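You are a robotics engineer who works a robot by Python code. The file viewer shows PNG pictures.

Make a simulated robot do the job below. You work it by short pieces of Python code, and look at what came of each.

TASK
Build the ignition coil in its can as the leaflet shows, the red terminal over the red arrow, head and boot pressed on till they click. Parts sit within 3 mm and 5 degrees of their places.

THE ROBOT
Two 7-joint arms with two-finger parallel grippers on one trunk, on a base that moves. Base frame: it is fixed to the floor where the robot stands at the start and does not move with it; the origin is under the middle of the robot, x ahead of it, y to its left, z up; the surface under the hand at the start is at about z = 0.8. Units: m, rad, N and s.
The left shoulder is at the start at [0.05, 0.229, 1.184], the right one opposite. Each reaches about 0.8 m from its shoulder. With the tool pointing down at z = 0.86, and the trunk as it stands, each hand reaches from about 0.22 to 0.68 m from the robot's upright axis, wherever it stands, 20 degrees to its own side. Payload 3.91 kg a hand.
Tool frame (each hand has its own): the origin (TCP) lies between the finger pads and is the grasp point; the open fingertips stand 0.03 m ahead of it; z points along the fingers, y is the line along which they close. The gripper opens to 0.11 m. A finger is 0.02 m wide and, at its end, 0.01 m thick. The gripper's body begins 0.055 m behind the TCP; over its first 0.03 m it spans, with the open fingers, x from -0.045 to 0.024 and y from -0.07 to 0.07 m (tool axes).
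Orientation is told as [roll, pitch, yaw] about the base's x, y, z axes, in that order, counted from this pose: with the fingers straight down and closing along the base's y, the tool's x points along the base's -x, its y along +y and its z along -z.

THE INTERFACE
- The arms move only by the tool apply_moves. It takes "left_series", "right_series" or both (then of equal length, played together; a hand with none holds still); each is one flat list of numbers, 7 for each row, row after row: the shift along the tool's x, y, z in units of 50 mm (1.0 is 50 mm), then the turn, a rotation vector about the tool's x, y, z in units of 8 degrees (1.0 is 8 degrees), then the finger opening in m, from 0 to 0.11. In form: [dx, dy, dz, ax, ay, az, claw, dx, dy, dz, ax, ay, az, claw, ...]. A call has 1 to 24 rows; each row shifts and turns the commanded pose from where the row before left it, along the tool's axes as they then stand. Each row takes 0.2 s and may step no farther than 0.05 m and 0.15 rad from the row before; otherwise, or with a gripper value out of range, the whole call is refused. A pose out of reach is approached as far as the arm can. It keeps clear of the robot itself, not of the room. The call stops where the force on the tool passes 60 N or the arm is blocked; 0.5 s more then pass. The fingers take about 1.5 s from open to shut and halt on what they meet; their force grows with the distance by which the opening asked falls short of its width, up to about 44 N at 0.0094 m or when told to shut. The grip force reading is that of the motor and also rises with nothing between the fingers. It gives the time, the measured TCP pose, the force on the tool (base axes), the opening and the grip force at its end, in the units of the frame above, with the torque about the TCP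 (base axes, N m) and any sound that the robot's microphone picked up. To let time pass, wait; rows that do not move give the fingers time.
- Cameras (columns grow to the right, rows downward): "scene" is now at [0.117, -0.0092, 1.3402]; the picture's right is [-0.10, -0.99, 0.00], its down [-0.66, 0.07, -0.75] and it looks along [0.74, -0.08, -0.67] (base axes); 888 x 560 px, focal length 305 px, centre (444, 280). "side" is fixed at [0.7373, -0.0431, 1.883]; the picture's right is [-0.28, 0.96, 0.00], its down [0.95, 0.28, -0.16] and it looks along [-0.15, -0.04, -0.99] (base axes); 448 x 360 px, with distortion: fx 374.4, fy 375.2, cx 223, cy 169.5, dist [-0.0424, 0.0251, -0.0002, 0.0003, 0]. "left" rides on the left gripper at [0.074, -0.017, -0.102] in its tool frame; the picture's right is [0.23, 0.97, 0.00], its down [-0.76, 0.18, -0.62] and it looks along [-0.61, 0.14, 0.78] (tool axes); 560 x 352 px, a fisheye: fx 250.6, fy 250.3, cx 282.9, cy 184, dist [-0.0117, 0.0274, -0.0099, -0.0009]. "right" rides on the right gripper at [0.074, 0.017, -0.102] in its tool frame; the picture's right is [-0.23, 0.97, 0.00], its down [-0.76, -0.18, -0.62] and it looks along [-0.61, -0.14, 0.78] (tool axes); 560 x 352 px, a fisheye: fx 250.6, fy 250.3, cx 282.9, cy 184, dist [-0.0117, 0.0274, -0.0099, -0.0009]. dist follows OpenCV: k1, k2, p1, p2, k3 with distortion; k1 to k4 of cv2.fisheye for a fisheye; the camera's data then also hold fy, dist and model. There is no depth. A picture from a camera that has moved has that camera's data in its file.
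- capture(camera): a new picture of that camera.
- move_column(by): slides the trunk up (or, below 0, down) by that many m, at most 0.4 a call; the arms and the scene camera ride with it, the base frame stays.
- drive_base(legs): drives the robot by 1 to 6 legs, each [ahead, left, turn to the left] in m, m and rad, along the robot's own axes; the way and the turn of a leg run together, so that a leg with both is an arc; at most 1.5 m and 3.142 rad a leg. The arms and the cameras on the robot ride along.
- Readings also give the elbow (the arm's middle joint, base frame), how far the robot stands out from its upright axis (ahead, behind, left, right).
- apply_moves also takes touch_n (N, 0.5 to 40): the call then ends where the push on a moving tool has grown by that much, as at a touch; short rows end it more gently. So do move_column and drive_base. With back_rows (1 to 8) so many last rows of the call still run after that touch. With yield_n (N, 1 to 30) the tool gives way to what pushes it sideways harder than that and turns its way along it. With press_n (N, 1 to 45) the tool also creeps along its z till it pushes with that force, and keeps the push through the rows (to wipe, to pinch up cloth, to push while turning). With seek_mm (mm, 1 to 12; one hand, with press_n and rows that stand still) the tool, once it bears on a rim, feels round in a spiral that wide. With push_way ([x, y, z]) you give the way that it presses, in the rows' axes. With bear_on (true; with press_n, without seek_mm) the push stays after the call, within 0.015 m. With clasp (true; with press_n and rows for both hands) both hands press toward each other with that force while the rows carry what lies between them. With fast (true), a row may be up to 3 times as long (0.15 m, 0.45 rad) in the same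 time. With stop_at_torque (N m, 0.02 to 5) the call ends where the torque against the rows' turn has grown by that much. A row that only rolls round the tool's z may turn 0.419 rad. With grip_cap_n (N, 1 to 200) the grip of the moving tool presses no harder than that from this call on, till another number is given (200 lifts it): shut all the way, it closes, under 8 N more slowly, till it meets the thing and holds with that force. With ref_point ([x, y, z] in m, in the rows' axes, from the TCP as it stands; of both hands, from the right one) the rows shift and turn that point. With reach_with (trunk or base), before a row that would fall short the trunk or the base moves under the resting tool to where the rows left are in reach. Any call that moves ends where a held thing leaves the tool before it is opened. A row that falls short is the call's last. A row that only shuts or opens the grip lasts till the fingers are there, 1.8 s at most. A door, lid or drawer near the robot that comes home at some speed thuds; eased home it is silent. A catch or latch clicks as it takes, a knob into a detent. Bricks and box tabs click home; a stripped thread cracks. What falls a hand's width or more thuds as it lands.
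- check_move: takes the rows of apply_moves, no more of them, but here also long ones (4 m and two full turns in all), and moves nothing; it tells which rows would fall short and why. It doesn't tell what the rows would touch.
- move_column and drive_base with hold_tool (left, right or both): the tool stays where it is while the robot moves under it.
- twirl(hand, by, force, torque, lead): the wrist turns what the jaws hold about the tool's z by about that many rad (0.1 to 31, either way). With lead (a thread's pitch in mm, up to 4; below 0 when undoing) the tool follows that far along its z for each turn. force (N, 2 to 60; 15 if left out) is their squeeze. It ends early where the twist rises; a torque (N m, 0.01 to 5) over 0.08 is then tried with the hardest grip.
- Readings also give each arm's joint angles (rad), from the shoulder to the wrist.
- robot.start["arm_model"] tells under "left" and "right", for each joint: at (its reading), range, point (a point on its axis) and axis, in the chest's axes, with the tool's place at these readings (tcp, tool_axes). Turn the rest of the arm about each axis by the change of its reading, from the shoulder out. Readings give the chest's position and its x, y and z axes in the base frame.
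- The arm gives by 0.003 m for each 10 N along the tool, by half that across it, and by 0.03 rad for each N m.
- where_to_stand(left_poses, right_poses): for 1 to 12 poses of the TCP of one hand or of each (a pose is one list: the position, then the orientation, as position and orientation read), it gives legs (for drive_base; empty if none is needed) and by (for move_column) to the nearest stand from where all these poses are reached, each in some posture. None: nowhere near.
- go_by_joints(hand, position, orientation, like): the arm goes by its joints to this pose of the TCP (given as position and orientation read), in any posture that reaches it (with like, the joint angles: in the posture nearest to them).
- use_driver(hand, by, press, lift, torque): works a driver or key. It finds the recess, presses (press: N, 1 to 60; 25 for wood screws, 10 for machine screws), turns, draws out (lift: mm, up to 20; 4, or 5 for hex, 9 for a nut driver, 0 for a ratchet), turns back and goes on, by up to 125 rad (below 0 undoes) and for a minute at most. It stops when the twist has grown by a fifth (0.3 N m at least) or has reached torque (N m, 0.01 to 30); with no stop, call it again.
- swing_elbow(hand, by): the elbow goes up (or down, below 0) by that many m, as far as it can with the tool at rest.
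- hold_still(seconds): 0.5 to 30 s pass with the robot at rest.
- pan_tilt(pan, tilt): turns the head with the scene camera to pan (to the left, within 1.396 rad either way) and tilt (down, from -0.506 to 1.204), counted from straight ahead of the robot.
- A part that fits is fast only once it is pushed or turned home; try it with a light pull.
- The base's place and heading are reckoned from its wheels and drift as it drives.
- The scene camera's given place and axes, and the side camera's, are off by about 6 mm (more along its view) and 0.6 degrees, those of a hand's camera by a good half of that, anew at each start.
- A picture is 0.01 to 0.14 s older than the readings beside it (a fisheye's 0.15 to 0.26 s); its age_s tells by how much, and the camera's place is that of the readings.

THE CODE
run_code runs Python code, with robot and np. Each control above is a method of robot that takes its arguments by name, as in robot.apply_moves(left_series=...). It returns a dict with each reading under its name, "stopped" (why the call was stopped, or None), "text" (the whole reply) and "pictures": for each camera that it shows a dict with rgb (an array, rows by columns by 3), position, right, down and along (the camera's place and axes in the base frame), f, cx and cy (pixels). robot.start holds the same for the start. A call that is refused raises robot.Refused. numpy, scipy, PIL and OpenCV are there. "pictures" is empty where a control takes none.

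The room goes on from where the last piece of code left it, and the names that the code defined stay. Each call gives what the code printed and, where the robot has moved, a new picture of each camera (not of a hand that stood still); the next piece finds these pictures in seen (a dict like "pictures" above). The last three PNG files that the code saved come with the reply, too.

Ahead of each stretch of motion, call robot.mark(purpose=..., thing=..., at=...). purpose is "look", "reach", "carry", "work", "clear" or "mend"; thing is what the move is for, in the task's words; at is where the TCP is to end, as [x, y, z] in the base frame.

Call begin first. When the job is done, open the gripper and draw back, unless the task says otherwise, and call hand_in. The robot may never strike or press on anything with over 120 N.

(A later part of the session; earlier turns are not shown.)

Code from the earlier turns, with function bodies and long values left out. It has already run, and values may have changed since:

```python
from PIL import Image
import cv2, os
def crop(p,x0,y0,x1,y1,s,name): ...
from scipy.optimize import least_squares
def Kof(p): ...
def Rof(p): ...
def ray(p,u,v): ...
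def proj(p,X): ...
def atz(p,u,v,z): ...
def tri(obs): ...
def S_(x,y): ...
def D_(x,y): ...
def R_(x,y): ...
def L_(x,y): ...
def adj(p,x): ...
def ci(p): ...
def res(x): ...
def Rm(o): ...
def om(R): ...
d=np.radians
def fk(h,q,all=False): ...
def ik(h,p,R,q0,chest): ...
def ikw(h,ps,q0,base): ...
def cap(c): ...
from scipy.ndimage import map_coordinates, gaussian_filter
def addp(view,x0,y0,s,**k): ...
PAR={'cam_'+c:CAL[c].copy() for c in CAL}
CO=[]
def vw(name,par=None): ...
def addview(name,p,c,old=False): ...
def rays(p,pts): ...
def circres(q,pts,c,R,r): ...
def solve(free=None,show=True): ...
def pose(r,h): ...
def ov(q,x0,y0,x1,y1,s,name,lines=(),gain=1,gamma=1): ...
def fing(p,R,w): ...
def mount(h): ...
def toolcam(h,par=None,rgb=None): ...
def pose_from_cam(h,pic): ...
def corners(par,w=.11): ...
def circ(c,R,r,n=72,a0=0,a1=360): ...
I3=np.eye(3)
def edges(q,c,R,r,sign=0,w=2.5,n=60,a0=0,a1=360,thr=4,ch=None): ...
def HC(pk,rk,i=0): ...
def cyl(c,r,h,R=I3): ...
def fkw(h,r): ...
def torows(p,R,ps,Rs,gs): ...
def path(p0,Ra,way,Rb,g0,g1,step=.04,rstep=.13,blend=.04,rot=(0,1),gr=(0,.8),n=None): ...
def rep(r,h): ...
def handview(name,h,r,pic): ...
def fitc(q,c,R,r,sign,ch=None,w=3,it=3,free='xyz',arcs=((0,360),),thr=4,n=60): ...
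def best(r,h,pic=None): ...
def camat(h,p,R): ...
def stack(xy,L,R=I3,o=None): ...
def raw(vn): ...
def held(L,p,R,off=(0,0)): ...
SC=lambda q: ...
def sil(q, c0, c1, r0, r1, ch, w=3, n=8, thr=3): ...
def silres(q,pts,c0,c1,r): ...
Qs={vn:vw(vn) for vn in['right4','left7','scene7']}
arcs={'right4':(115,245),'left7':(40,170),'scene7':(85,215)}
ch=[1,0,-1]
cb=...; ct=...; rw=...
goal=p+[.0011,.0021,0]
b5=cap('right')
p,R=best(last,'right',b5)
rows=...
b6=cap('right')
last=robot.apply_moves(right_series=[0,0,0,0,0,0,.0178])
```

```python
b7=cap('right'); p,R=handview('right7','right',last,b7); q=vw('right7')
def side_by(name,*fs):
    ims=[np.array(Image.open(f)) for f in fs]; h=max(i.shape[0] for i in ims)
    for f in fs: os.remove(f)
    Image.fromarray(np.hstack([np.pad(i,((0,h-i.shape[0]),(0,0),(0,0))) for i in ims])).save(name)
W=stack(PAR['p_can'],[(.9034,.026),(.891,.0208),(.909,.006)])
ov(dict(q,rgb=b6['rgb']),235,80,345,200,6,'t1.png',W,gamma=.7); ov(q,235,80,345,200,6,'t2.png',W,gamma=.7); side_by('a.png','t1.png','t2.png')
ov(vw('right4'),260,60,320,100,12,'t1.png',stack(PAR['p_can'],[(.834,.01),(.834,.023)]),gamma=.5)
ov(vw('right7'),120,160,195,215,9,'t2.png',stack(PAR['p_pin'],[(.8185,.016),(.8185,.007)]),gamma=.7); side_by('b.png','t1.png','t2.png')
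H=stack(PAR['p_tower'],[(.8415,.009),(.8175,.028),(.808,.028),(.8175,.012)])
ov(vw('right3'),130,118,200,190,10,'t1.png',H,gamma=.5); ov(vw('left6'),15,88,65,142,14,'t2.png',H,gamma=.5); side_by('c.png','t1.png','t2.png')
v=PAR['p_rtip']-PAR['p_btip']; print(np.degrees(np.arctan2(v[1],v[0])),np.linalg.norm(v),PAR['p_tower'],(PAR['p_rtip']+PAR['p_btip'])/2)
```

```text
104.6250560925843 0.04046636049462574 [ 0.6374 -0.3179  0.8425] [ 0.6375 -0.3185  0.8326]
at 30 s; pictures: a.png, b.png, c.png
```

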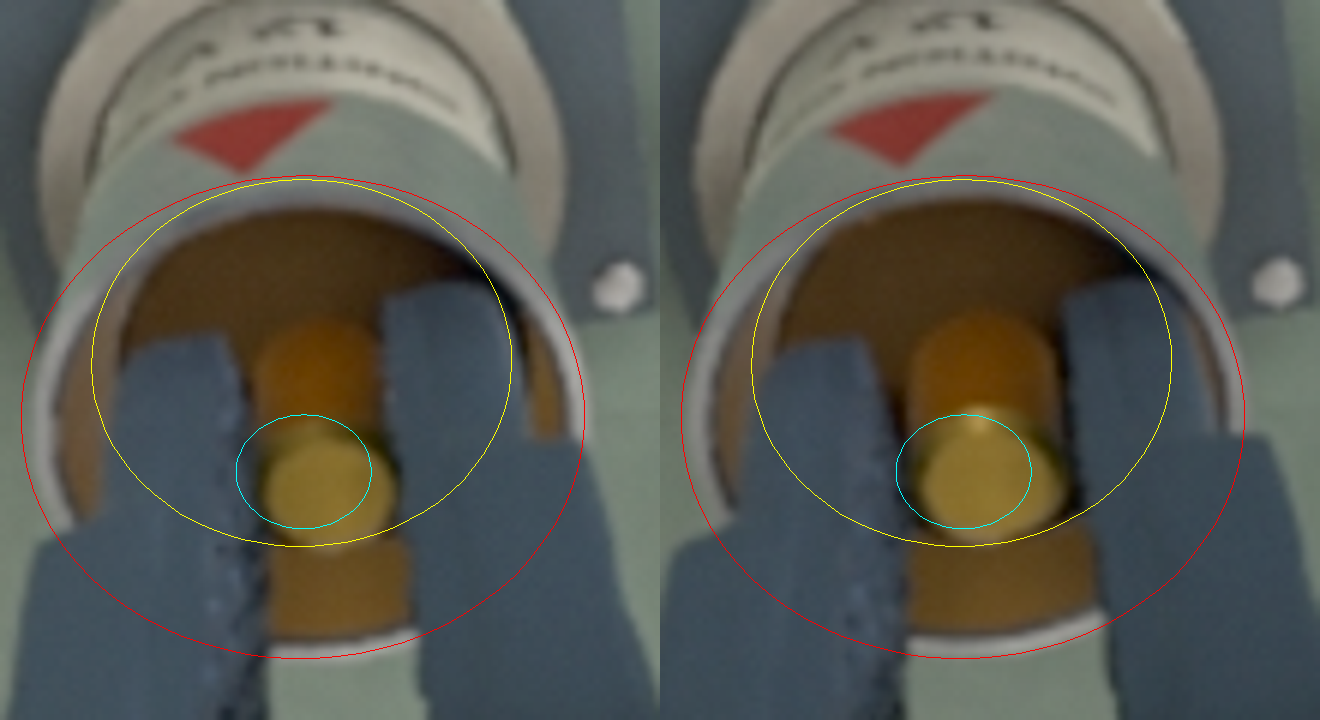

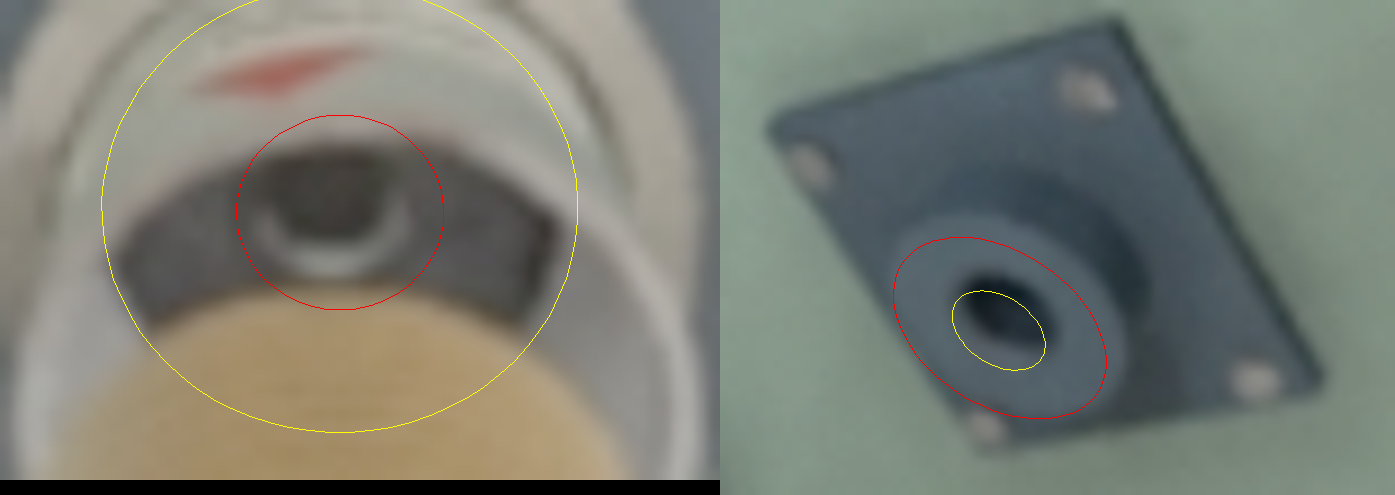

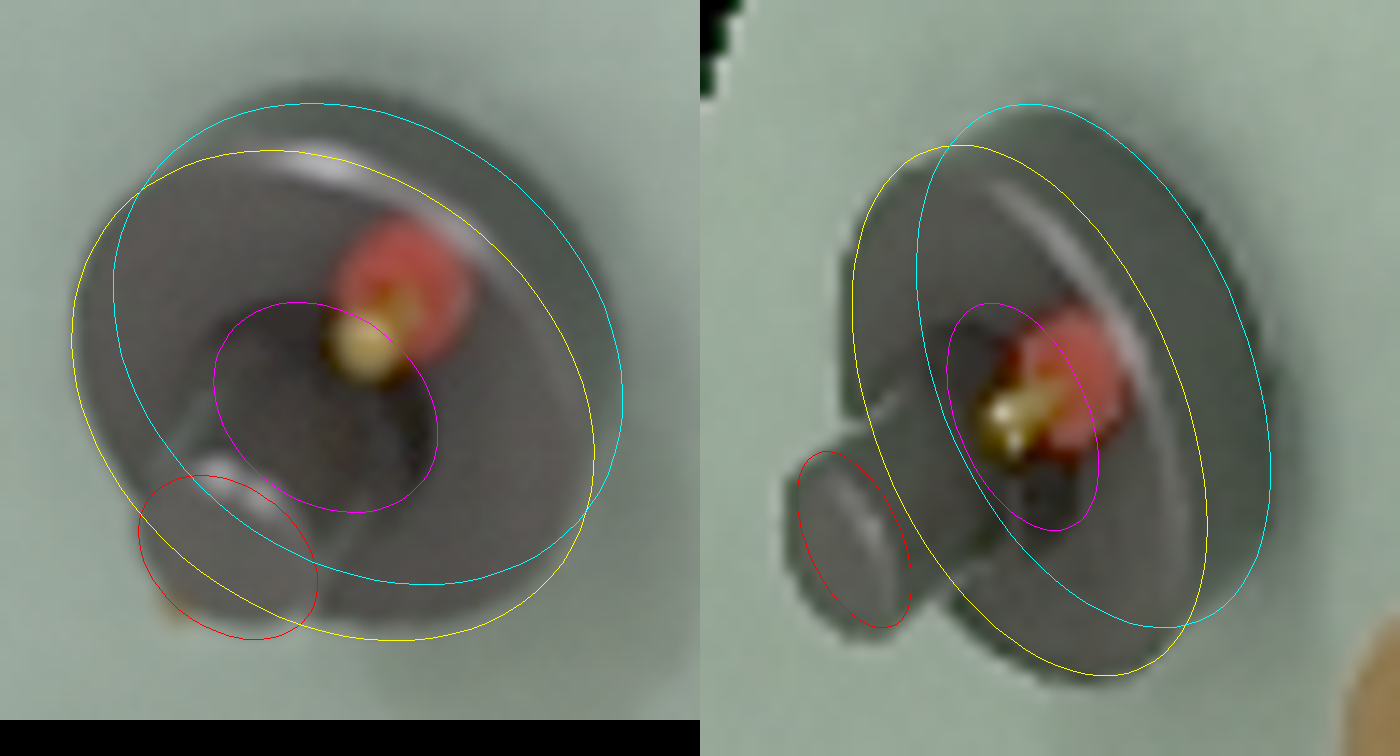

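```python
addp('right7',235,80,6,s4=(1278-660,283),atip=(902-660,170),aL=(822-660,130),aR=(1003-660,92))
e=edges(vw('right7'),*HC('p_can','r_can',1)(PAR),sign=-1,w=3,n=60,ch=[1,-2,1],thr=3); CO.append((HC('p_can','r_can',1),'right7',e,.6))
ov(vw('right7'),210,30,360,200,7,'c.png',[e]+SC(vw('right7')))
C=PAR['p_can']
for vn,a0,a1 in [('left6',-50,55),('scene7',-70,10)]:
  for rr_ in(.023,.024):
    q=vw(vn); z=.831
    for it in range(3):
        e=edges(q,np.r_[C[:2],z],I3,rr_,sign=1,w=3,n=30,a0=a0,a1=a1); s=least_squares(lambda x:circres(q,e,np.r_[C[:2],x[0]],I3,rr_),[z],loss='soft_l1',f_scale=.3,x_scale=.001); z=s.x[0]
    print(vn,rr_,z,len(e),s.fun.std())
ov(vw('scene1'),450,378,500,428,13,'t1.png',stack(C,[(.811,.024),(.815,.024)]),gamma=.6)
ov(vw('scene7'),450,378,500,428,13,'t2.png',stack(C,[(.831,.023),(.835,.023)]),gamma=.6); side_by('a.png','t1.png','t2.png')
# rectified leaflet, mean of several head pictures
ims=np.mean([cap('scene')['rgb'] for i in range(4)],0).astype(np.uint8)
crop(ims,500,225,610,282,12,'b.png')
```

```text
left6 0.023 0.8309084992206194 30 0.4614322569490793
left6 0.024 0.8287337372499681 30 0.4989140953819887
scene7 0.023 0.8315038941857074 30 0.25612983002838596
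scene7 0.024 0.8293442247101868 30 0.24628732993691388
at 30 s; pictures: c.png, a.png, b.png
```

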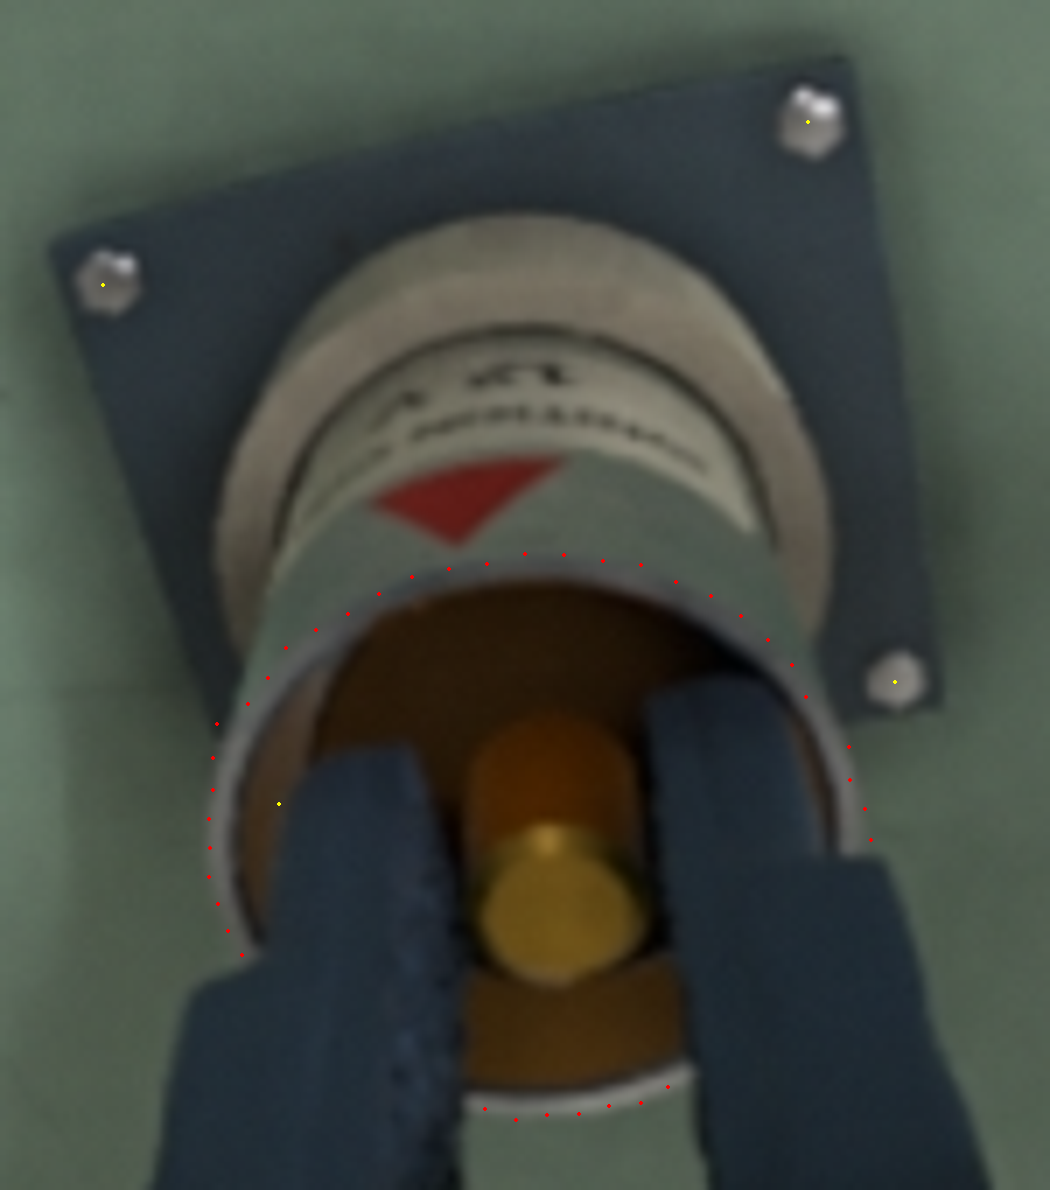

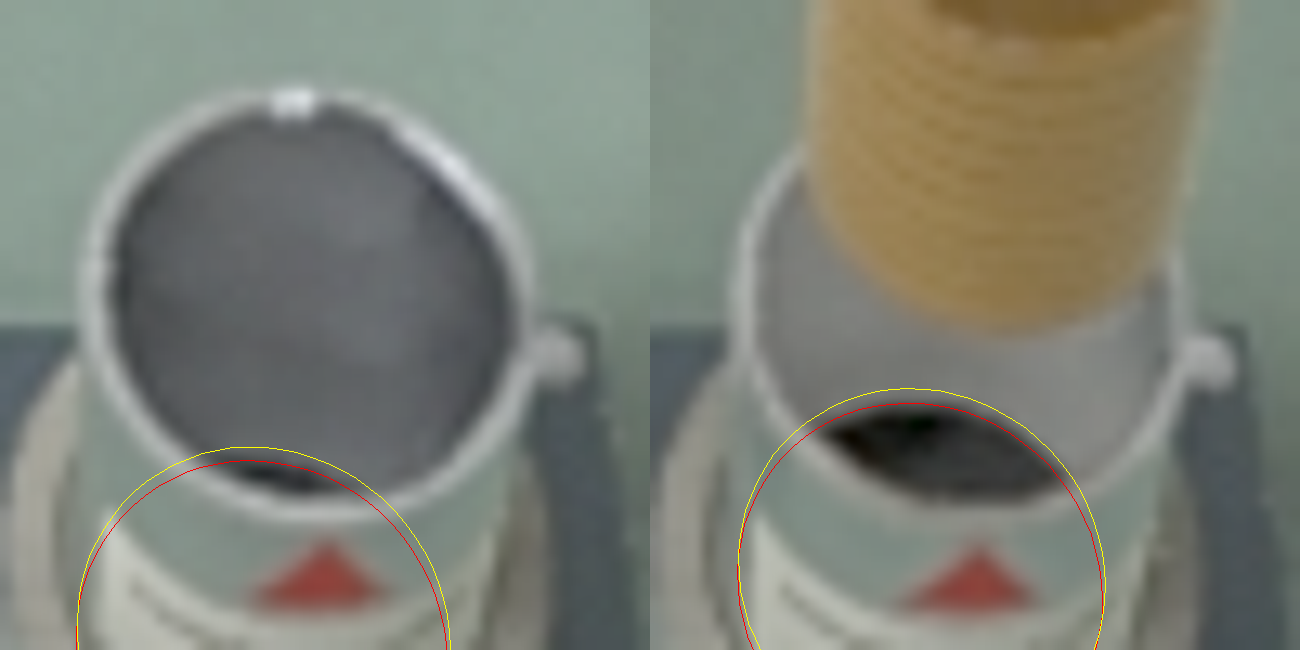

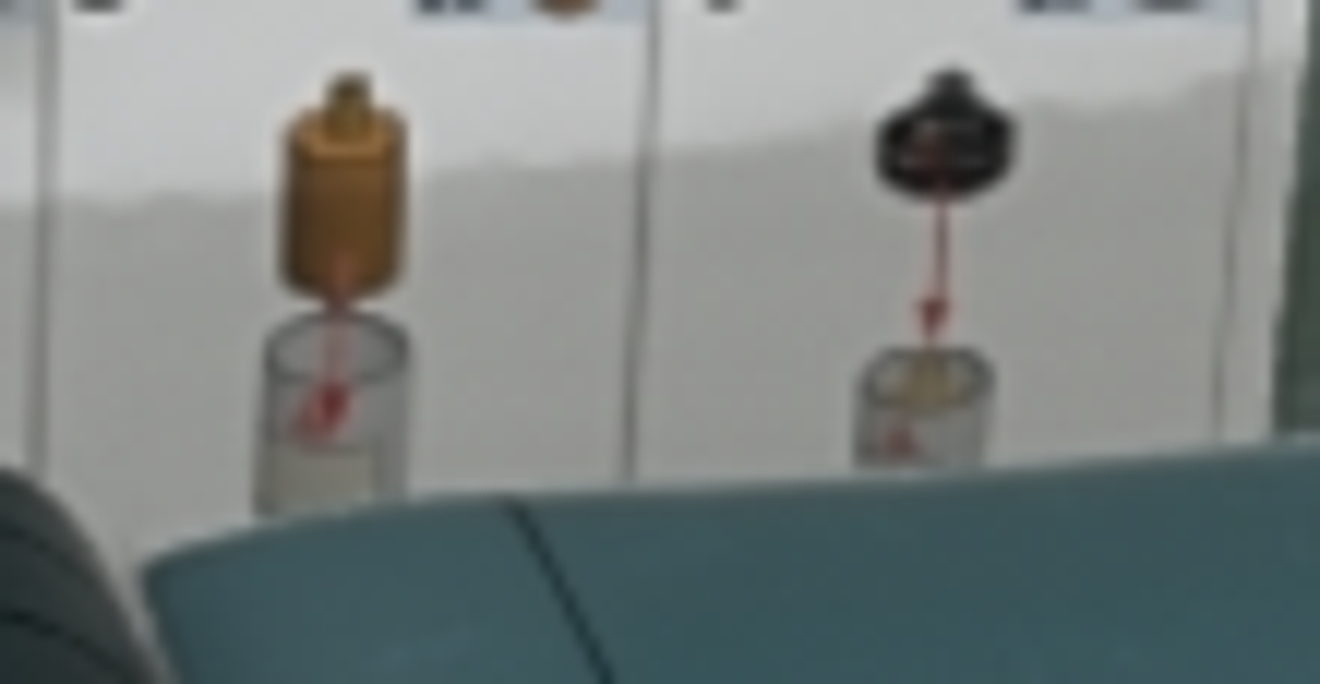

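```python
addp('right7',210,30,7,s2=(108,283),s1=(811,123))
addp('right7',120,160,9,w2=(813-720,165),w1=(1086-720,88),w4=(1254-720,381))
solve(show=['p_can','v_right7','p_pin','p_w','p_s'])
a8=cap('left'); handview('left8','left',last,a8); PAR['v_left8']=PAR['v_left7'].copy()
B=stack(PAR['p_pin'],[(.8155,.018),(.8155,.007)])
ov(vw('right7'),120,160,195,215,7,'t1.png',B,gamma=.7); ov(vw('left8'),40,110,80,155,11,'t2.png',B,gamma=.6); ov(vw('scene7'),538,368,590,412,9,'t3.png',B,gamma=.7); side_by('a.png','t1.png','t2.png','t3.png')
W=[circ(PAR['p_can'],I3,.026)]+stack(PAR['p_can']+[.001,.001,0],[(.891,.0208),(.909,.006)])
ov(vw('left8'),72,110,120,162,14,'t1.png',W,gamma=.7); ov(vw('right7'),235,90,345,200,6.5,'t2.png',W,gamma=.7); side_by('b.png','t1.png','t2.png')
```

```text
cost 187.1 n 1204
p_s3 [ 0.661  -0.0533  0.8102] +- [0.9 0.5 1. ]
p_s4 [0.6831 0.0294 0.8111] +- [0.9 0.4 0.8]
p_s1 [0.61   0.0496 0.8113] +- [0.8 0.4 0.8]
p_sp3 [0.7402 0.1616 0.8009] +- [1.1 0.8 1.7]
p_w1 [ 0.6376 -0.1625  0.8079] +- [0.9 0.6 1. ]
p_w2 [ 0.6245 -0.2106  0.8078] +- [0.9 0.7 1. ]
p_w3 [ 0.6742 -0.2245  0.8072] +- [1.5 0.9 2. ]
p_s2 [ 0.5876 -0.0333  0.8107] +- [0.9 0.5 1.1]
p_sp1 [ 0.5799 -0.1453  0.8007] +- [1.2 0.7 1.4]
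p_can [ 0.6355 -0.0017  0.9033] +- [0.8 0.3 0.7]
p_pin [ 0.6552 -0.1932  0.8927] +- [0.9 0.6 1. ]
p_w4 [ 0.6853 -0.1757  0.8086] +- [1.  0.7 1.1]
v_right7 [-0.0003  0.     -0.0003  0.001  -0.0001  0.0011] +- [0.3 0.3 0.4 1.4 1.2 1.4]
at 30 s; pictures: a.png, b.png
```

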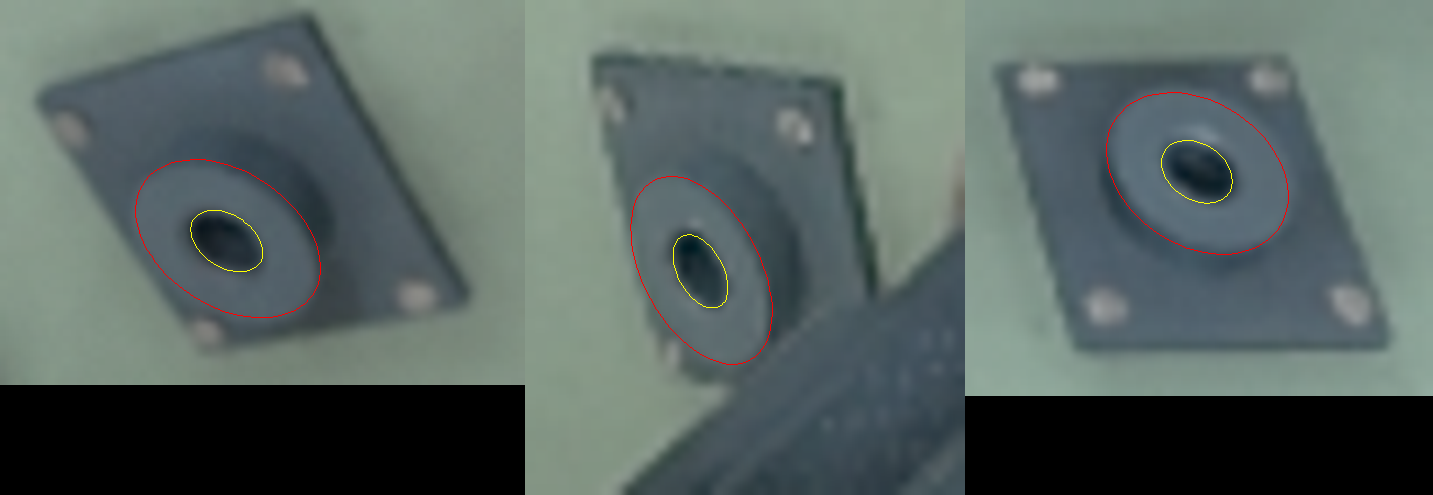

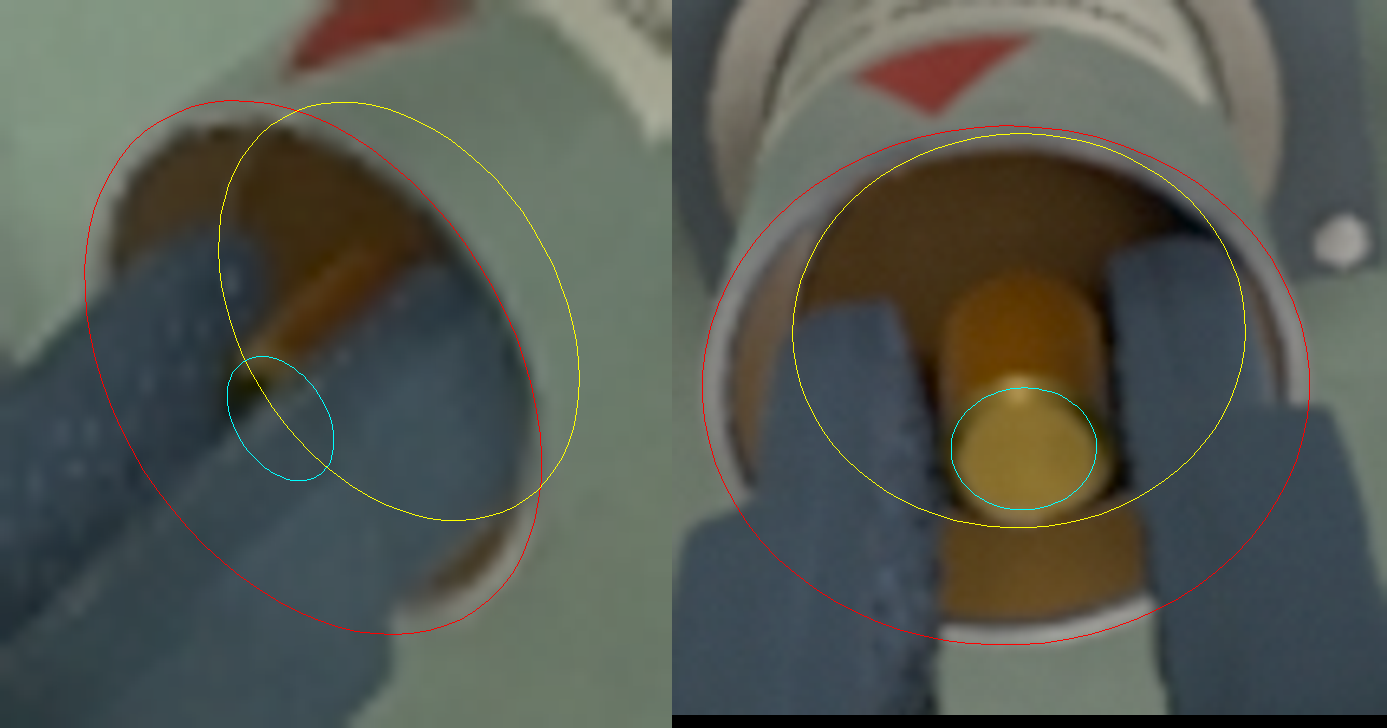

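```python
p,R=best(last,'right',b7)
RH=Rm([0,0,d(-75.4)])
rows=torows(p,R,[p+[0,0,z] for z in(.008,.022,.04)],[R]*3,[.0178]*3)
p1=p+[0,0,.04]
tg=np.array([.637,-.318,.89])
rows2=path(p1,R,[p1+[0,-.03,.015],tg+[0,0,.07],tg],RH,.0178,.034,step=.045,blend=.06,gr=(0,.5))
print(len(rows2)//7,robot.check_move(right_series=rows+rows2)['text'])
robot.mark(purpose='reach',thing='head',at=[.637,-.318,.857])
last=robot.apply_moves(right_series=rows+rows2); rep(last,'right')
```

```text
12 every row is in reach
t 33.6 stopped None
 read [ 0.635  -0.317   0.8936] [  0.     0.11 -74.94]
 fk   [ 0.6348 -0.3174  0.892 ] [  0.03   0.23 -74.93]
 F [-0.2, -0.3, 0.2] T [0.0, 0.0, -0.01] w 0.0345 gf 0.1 q [1.276, 1.351, -1.559, 1.869, -1.712, 1.326, -1.477] elbow [0.3551, -0.3989, 1.1596] chest [0.3179, 0.1412, 1.1823]
 > right joints allow a turn about the tool's z of: [4.363, -1.396]
at 34 s; pictures: scene, right, side
```

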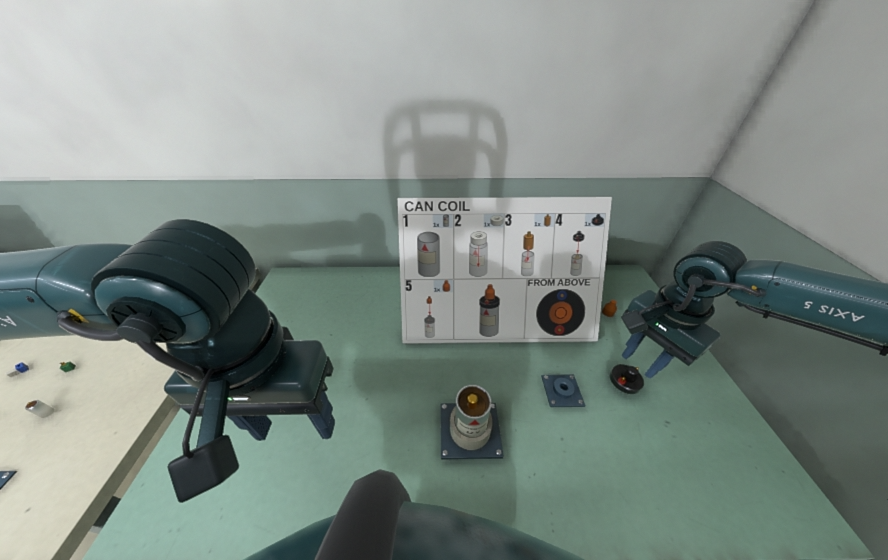

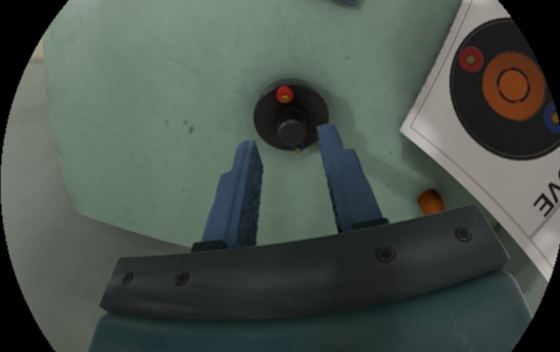

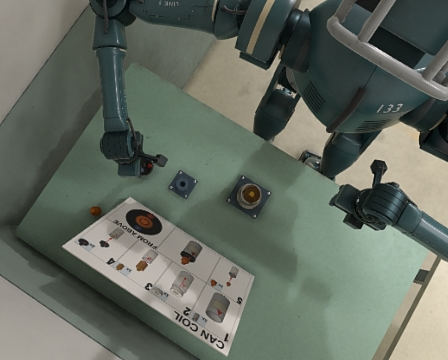

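```python
b8=cap('right'); p,R=handview('right8','right',last,b8); q=vw('right8'); print(p,pose_from_cam('right',b8)[0])
H=stack(PAR['p_tower'],[(.8415,.009),(.8175,.028),(.808,.028),(.8175,.012)])
ov(q,230,60,345,180,9,'a.png',H+[proj(q,[PAR['p_rtip'],PAR['p_btip']])],gamma=.5)
a9=cap('left'); s9=cap('scene'); handview('left9','left',last,a9); PAR['v_left9']=PAR['v_left7'].copy(); addview('scene9',s9,'scene')
W=stack(PAR['p_can'],[(.9033,.026),(.891,.0208),(.909,.006)])
ov(vw('left9'),72,110,120,162,14,'t1.png',W,gamma=.7); ov(vw('scene9'),450,378,500,428,14,'t2.png',W,gamma=.7); side_by('b.png','t1.png','t2.png')
```

```text
[ 0.6349 -0.317   0.8929] [ 0.635  -0.3167  0.8935]
at 34 s; pictures: a.png, b.png
```

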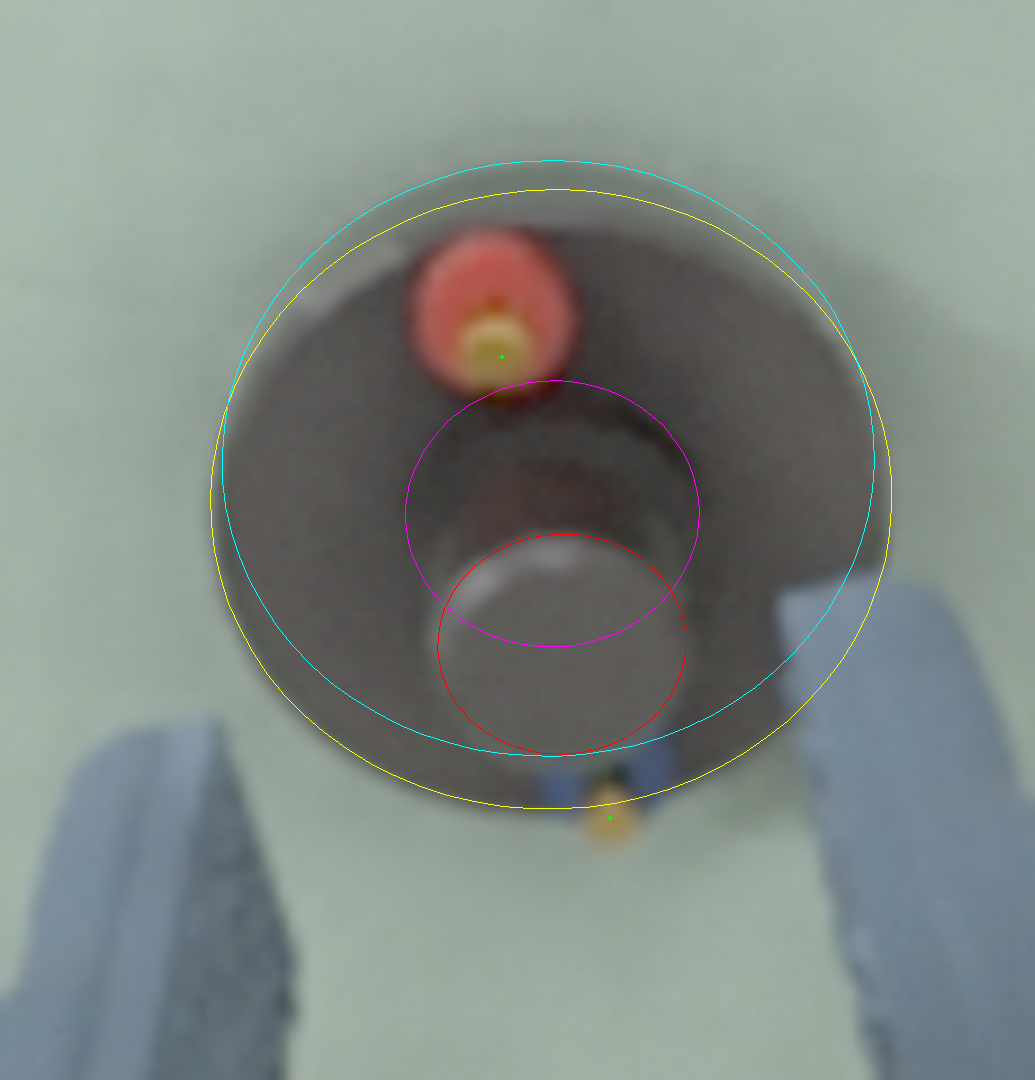

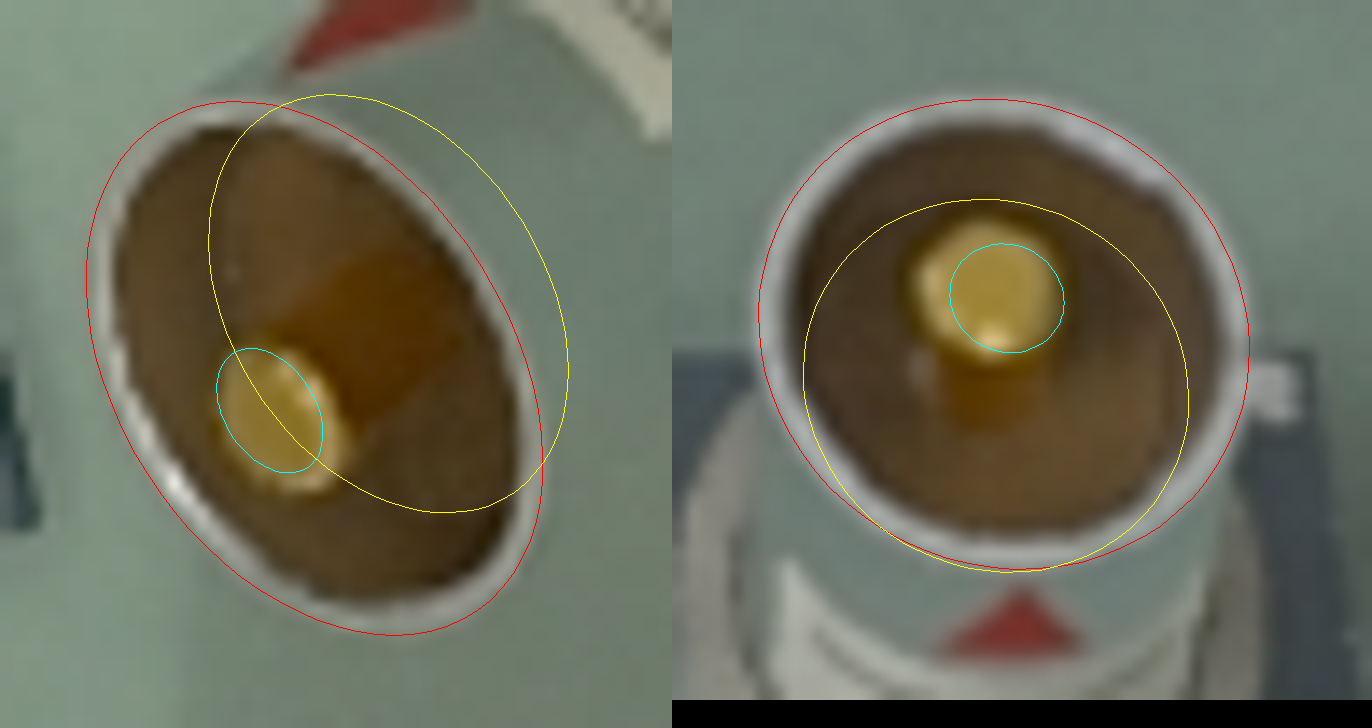

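```python
addp('right8',230,60,9,rtip=(496,352),btip=(609,818),tower=(561,657))
solve(show=['cam_r','p_tower','p_rt','p_bt','v_right8','p_a','p_can'])
q=raw('right8')
rt_=atz(q,230+496/9-.5,60+352/9-.5,PAR['p_rtip'][2]); bt_=atz(q,230+609/9-.5,60+818/9-.5,PAR['p_rtip'][2]); v=rt_-bt_
print(np.degrees(np.arctan2(v[1],v[0])),(rt_+bt_)/2,atz(q,230+561/9-.5,60+657/9-.5,PAR['p_tower'][2]))
for k in ['p_atip','p_aL','p_aR']: v=PAR[k]-PAR['p_can']; print(k,np.degrees(np.arctan2(v[1],v[0])),np.hypot(*v[:2]))
tg=np.r_[((rt_+bt_)/2)[:2],.856]
rows=path(p,R,[tg+[0,0,.02],tg],Rm([0,0,d(-75)]),.034,.03,n=4)
last=robot.apply_moves(right_series=rows); rep(last,'right')
b9=cap('right'); p,R=handview('right9','right',last,b9); q=vw('right9'); print(p,tg)
H=stack(tg,[(.8415,.009),(.8175,.028),(.808,.028),(.8175,.012)])
ov(q,230,80,350,200,8,'a.png',H,gamma=.5)
```

```text
cost 188.0 n 1234
cam_right [-0.003  -0.0014  0.0073  0.0058  0.     -0.0019] +- [0.4 0.7 0.7 1.9 1.7 1.5]
p_rtip [ 0.6324 -0.2987  0.8333] +- [0.6 0.8 1.3]
p_btip [ 0.6429 -0.3385  0.8319] +- [0.7 1.7 2.6]
p_tower [ 0.6377 -0.3186  0.8421] +- [0.6 0.8 1.2]
p_can [ 0.6354 -0.0017  0.9034] +- [0.6 0.3 0.7]
p_atip [0.6099 0.0056 0.9017] +- [0.6 0.3 0.9]
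p_aR [0.6134 0.0133 0.8818] +- [0.6 0.4 1. ]
p_aL [ 0.609  -0.0034  0.8818] +- [0.7 0.4 1.5]
v_right8 [ 0. -0.  0. -0. -0. -0.] +- [0.4 0.4 0.5 1.4 1.5 1.5]
104.98278812772396 [ 0.6375 -0.3181  0.8333] [ 0.6377 -0.3189  0.8421]
p_atip 164.08930990654366 0.026525023267483086
p_aL -176.248748018825 0.026491801051458673
p_aR 145.74989538544818 0.026594602932159553
t 34.8 stopped None
 read [ 0.6378 -0.3172  0.8559] [ -0.11  -0.11 -74.89]
 fk   [ 0.6388 -0.3184  0.853 ] [ -0.07  -0.01 -74.97]
 F [0.1, 0.0, -0.5] T [-0.03, 0.0, -0.01] w 0.0301 gf 0.0 q [1.204, 1.302, -1.588, 1.805, -1.759, 1.236, -1.475] elbow [0.3692, -0.3987, 1.1472] chest [0.318, 0.1412, 1.1823]
 > right joints allow a turn about the tool's z of: [4.363, -1.396]
[ 0.6384 -0.3181  0.8545] [ 0.6375 -0.3181  0.856 ]
at 35 s; pictures: scene, right, side, a.png
```

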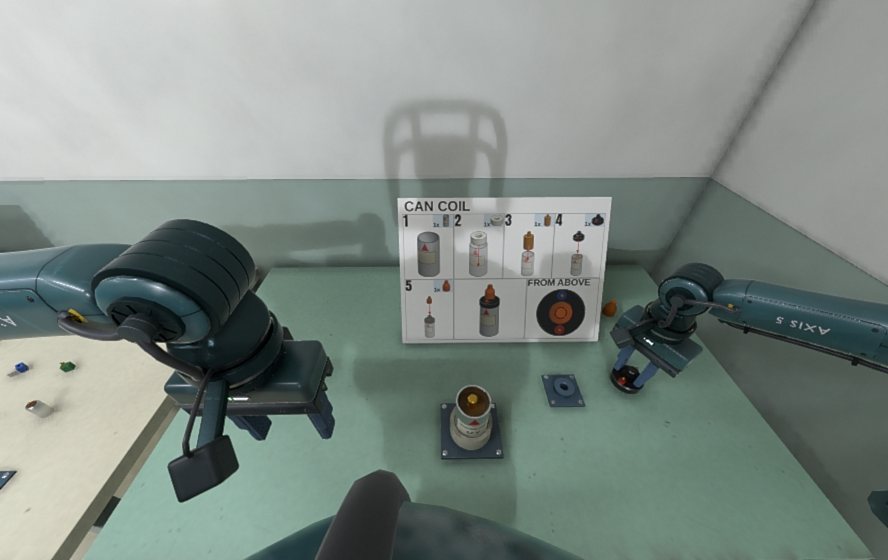

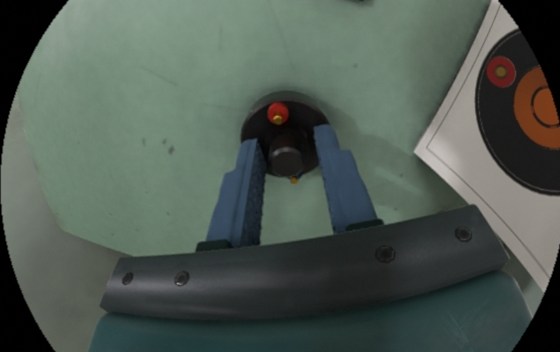

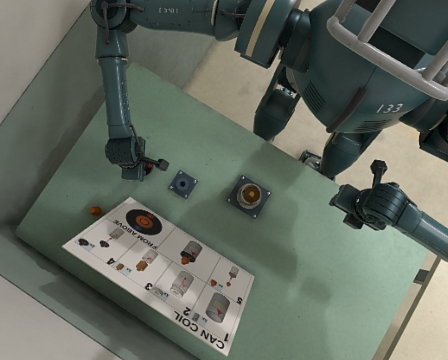

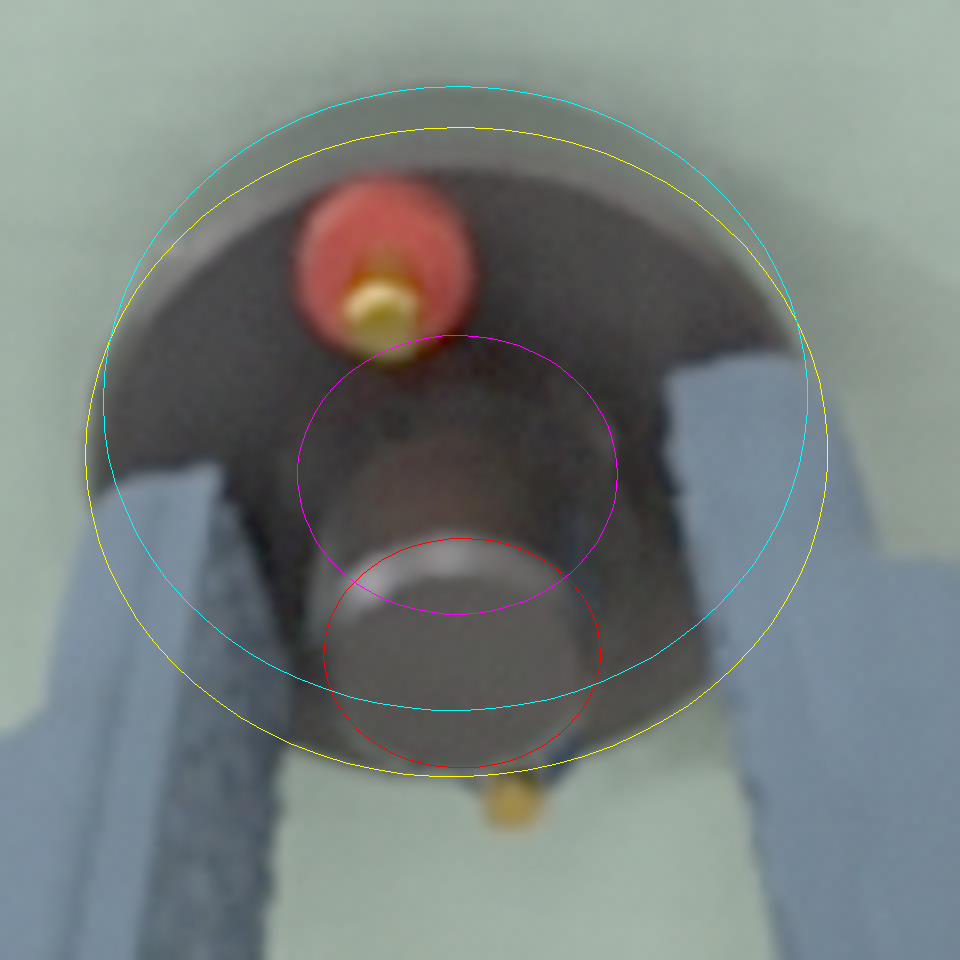

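```python
addp('right9',230,80,8,rtip=(382,320),btip=(513,803),tower=(455,667))
rows=[0,-.024,-.024,0,0,0,.026, 0,0,0,0,0,0,0]
last=robot.apply_moves(right_series=rows); rep(last,'right')
if 0.015<last['right_gripper_width']<0.021:
    p,R=best(last,'right')
    tg=np.array([0.6354,-0.0017,.974]); RC=Rm([0,0,d(-15.5)])
    rows=path(p,R,[[p[0],p[1]+.01,.995],tg+[0,-.025,.021],tg],RC,0,0,step=.045,blend=.09,rot=(.1,.95))
    print(len(rows)//7,robot.check_move(right_series=rows)['text'])
    robot.mark(purpose='carry',thing='head',at=[0.6354,-0.0017,0.952])
    last=robot.apply_moves(right_series=rows); rep(last,'right')
```

```text
t 35.5 stopped None
 read [ 0.6378 -0.3184  0.8559] [  0.    -0.11 -74.89]
 fk   [ 0.6385 -0.3198  0.8543] [  0.    -0.07 -74.98]
 F [0.2, 0.0, 1.2] T [0.03, 0.05, -0.01] w 0.0245 gf 44.4 q [1.206, 1.306, -1.587, 1.806, -1.758, 1.237, -1.478] elbow [0.3693, -0.3995, 1.1492] chest [0.318, 0.1411, 1.1823]
 > right joints allow a turn about the tool's z of: [4.363, -1.396]
at 36 s; pictures: scene, right, side
```

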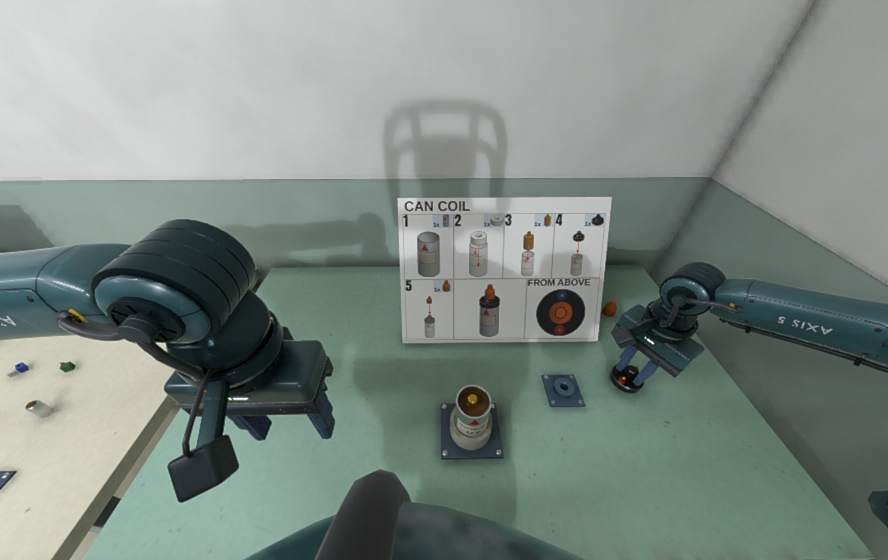

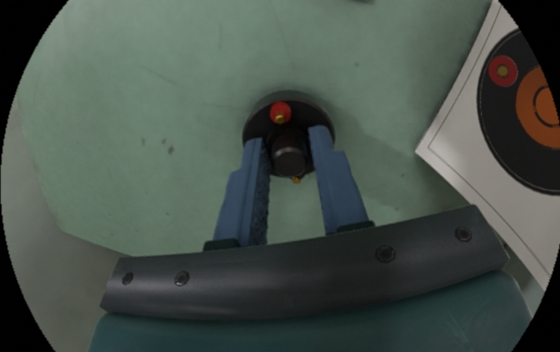

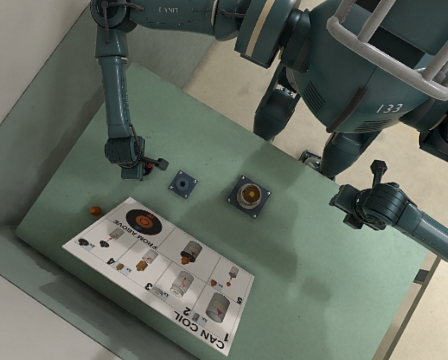

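```python
b10=cap('right'); a10=cap('left'); s10=cap('scene')
handview('left10','left',last,a10); addview('scene10',s10,'scene')
p,R=handview('right10','right',last,b10); print(p,pose_from_cam('right',b10)[0])
W=held([(.0145,.009),(.0385,.028),(.048,.028)],p,R)+[circ(PAR['p_can'],I3,.026)]
q=vw('right10'); ov(q,215,30,355,195,7,'a.png',W+SC(q),gamma=.7)
q=vw('left10'); ov(q,35,65,175,195,8,'b.png',W+SC(q),gamma=.7)
q=vw('scene10'); ov(q,425,350,525,470,8,'c.png',W+SC(q),gamma=.7)
```

```text
[ 0.6382 -0.3193  0.8553] [ 0.6382 -0.3192  0.8561]
at 36 s; pictures: a.png, b.png, c.png
```

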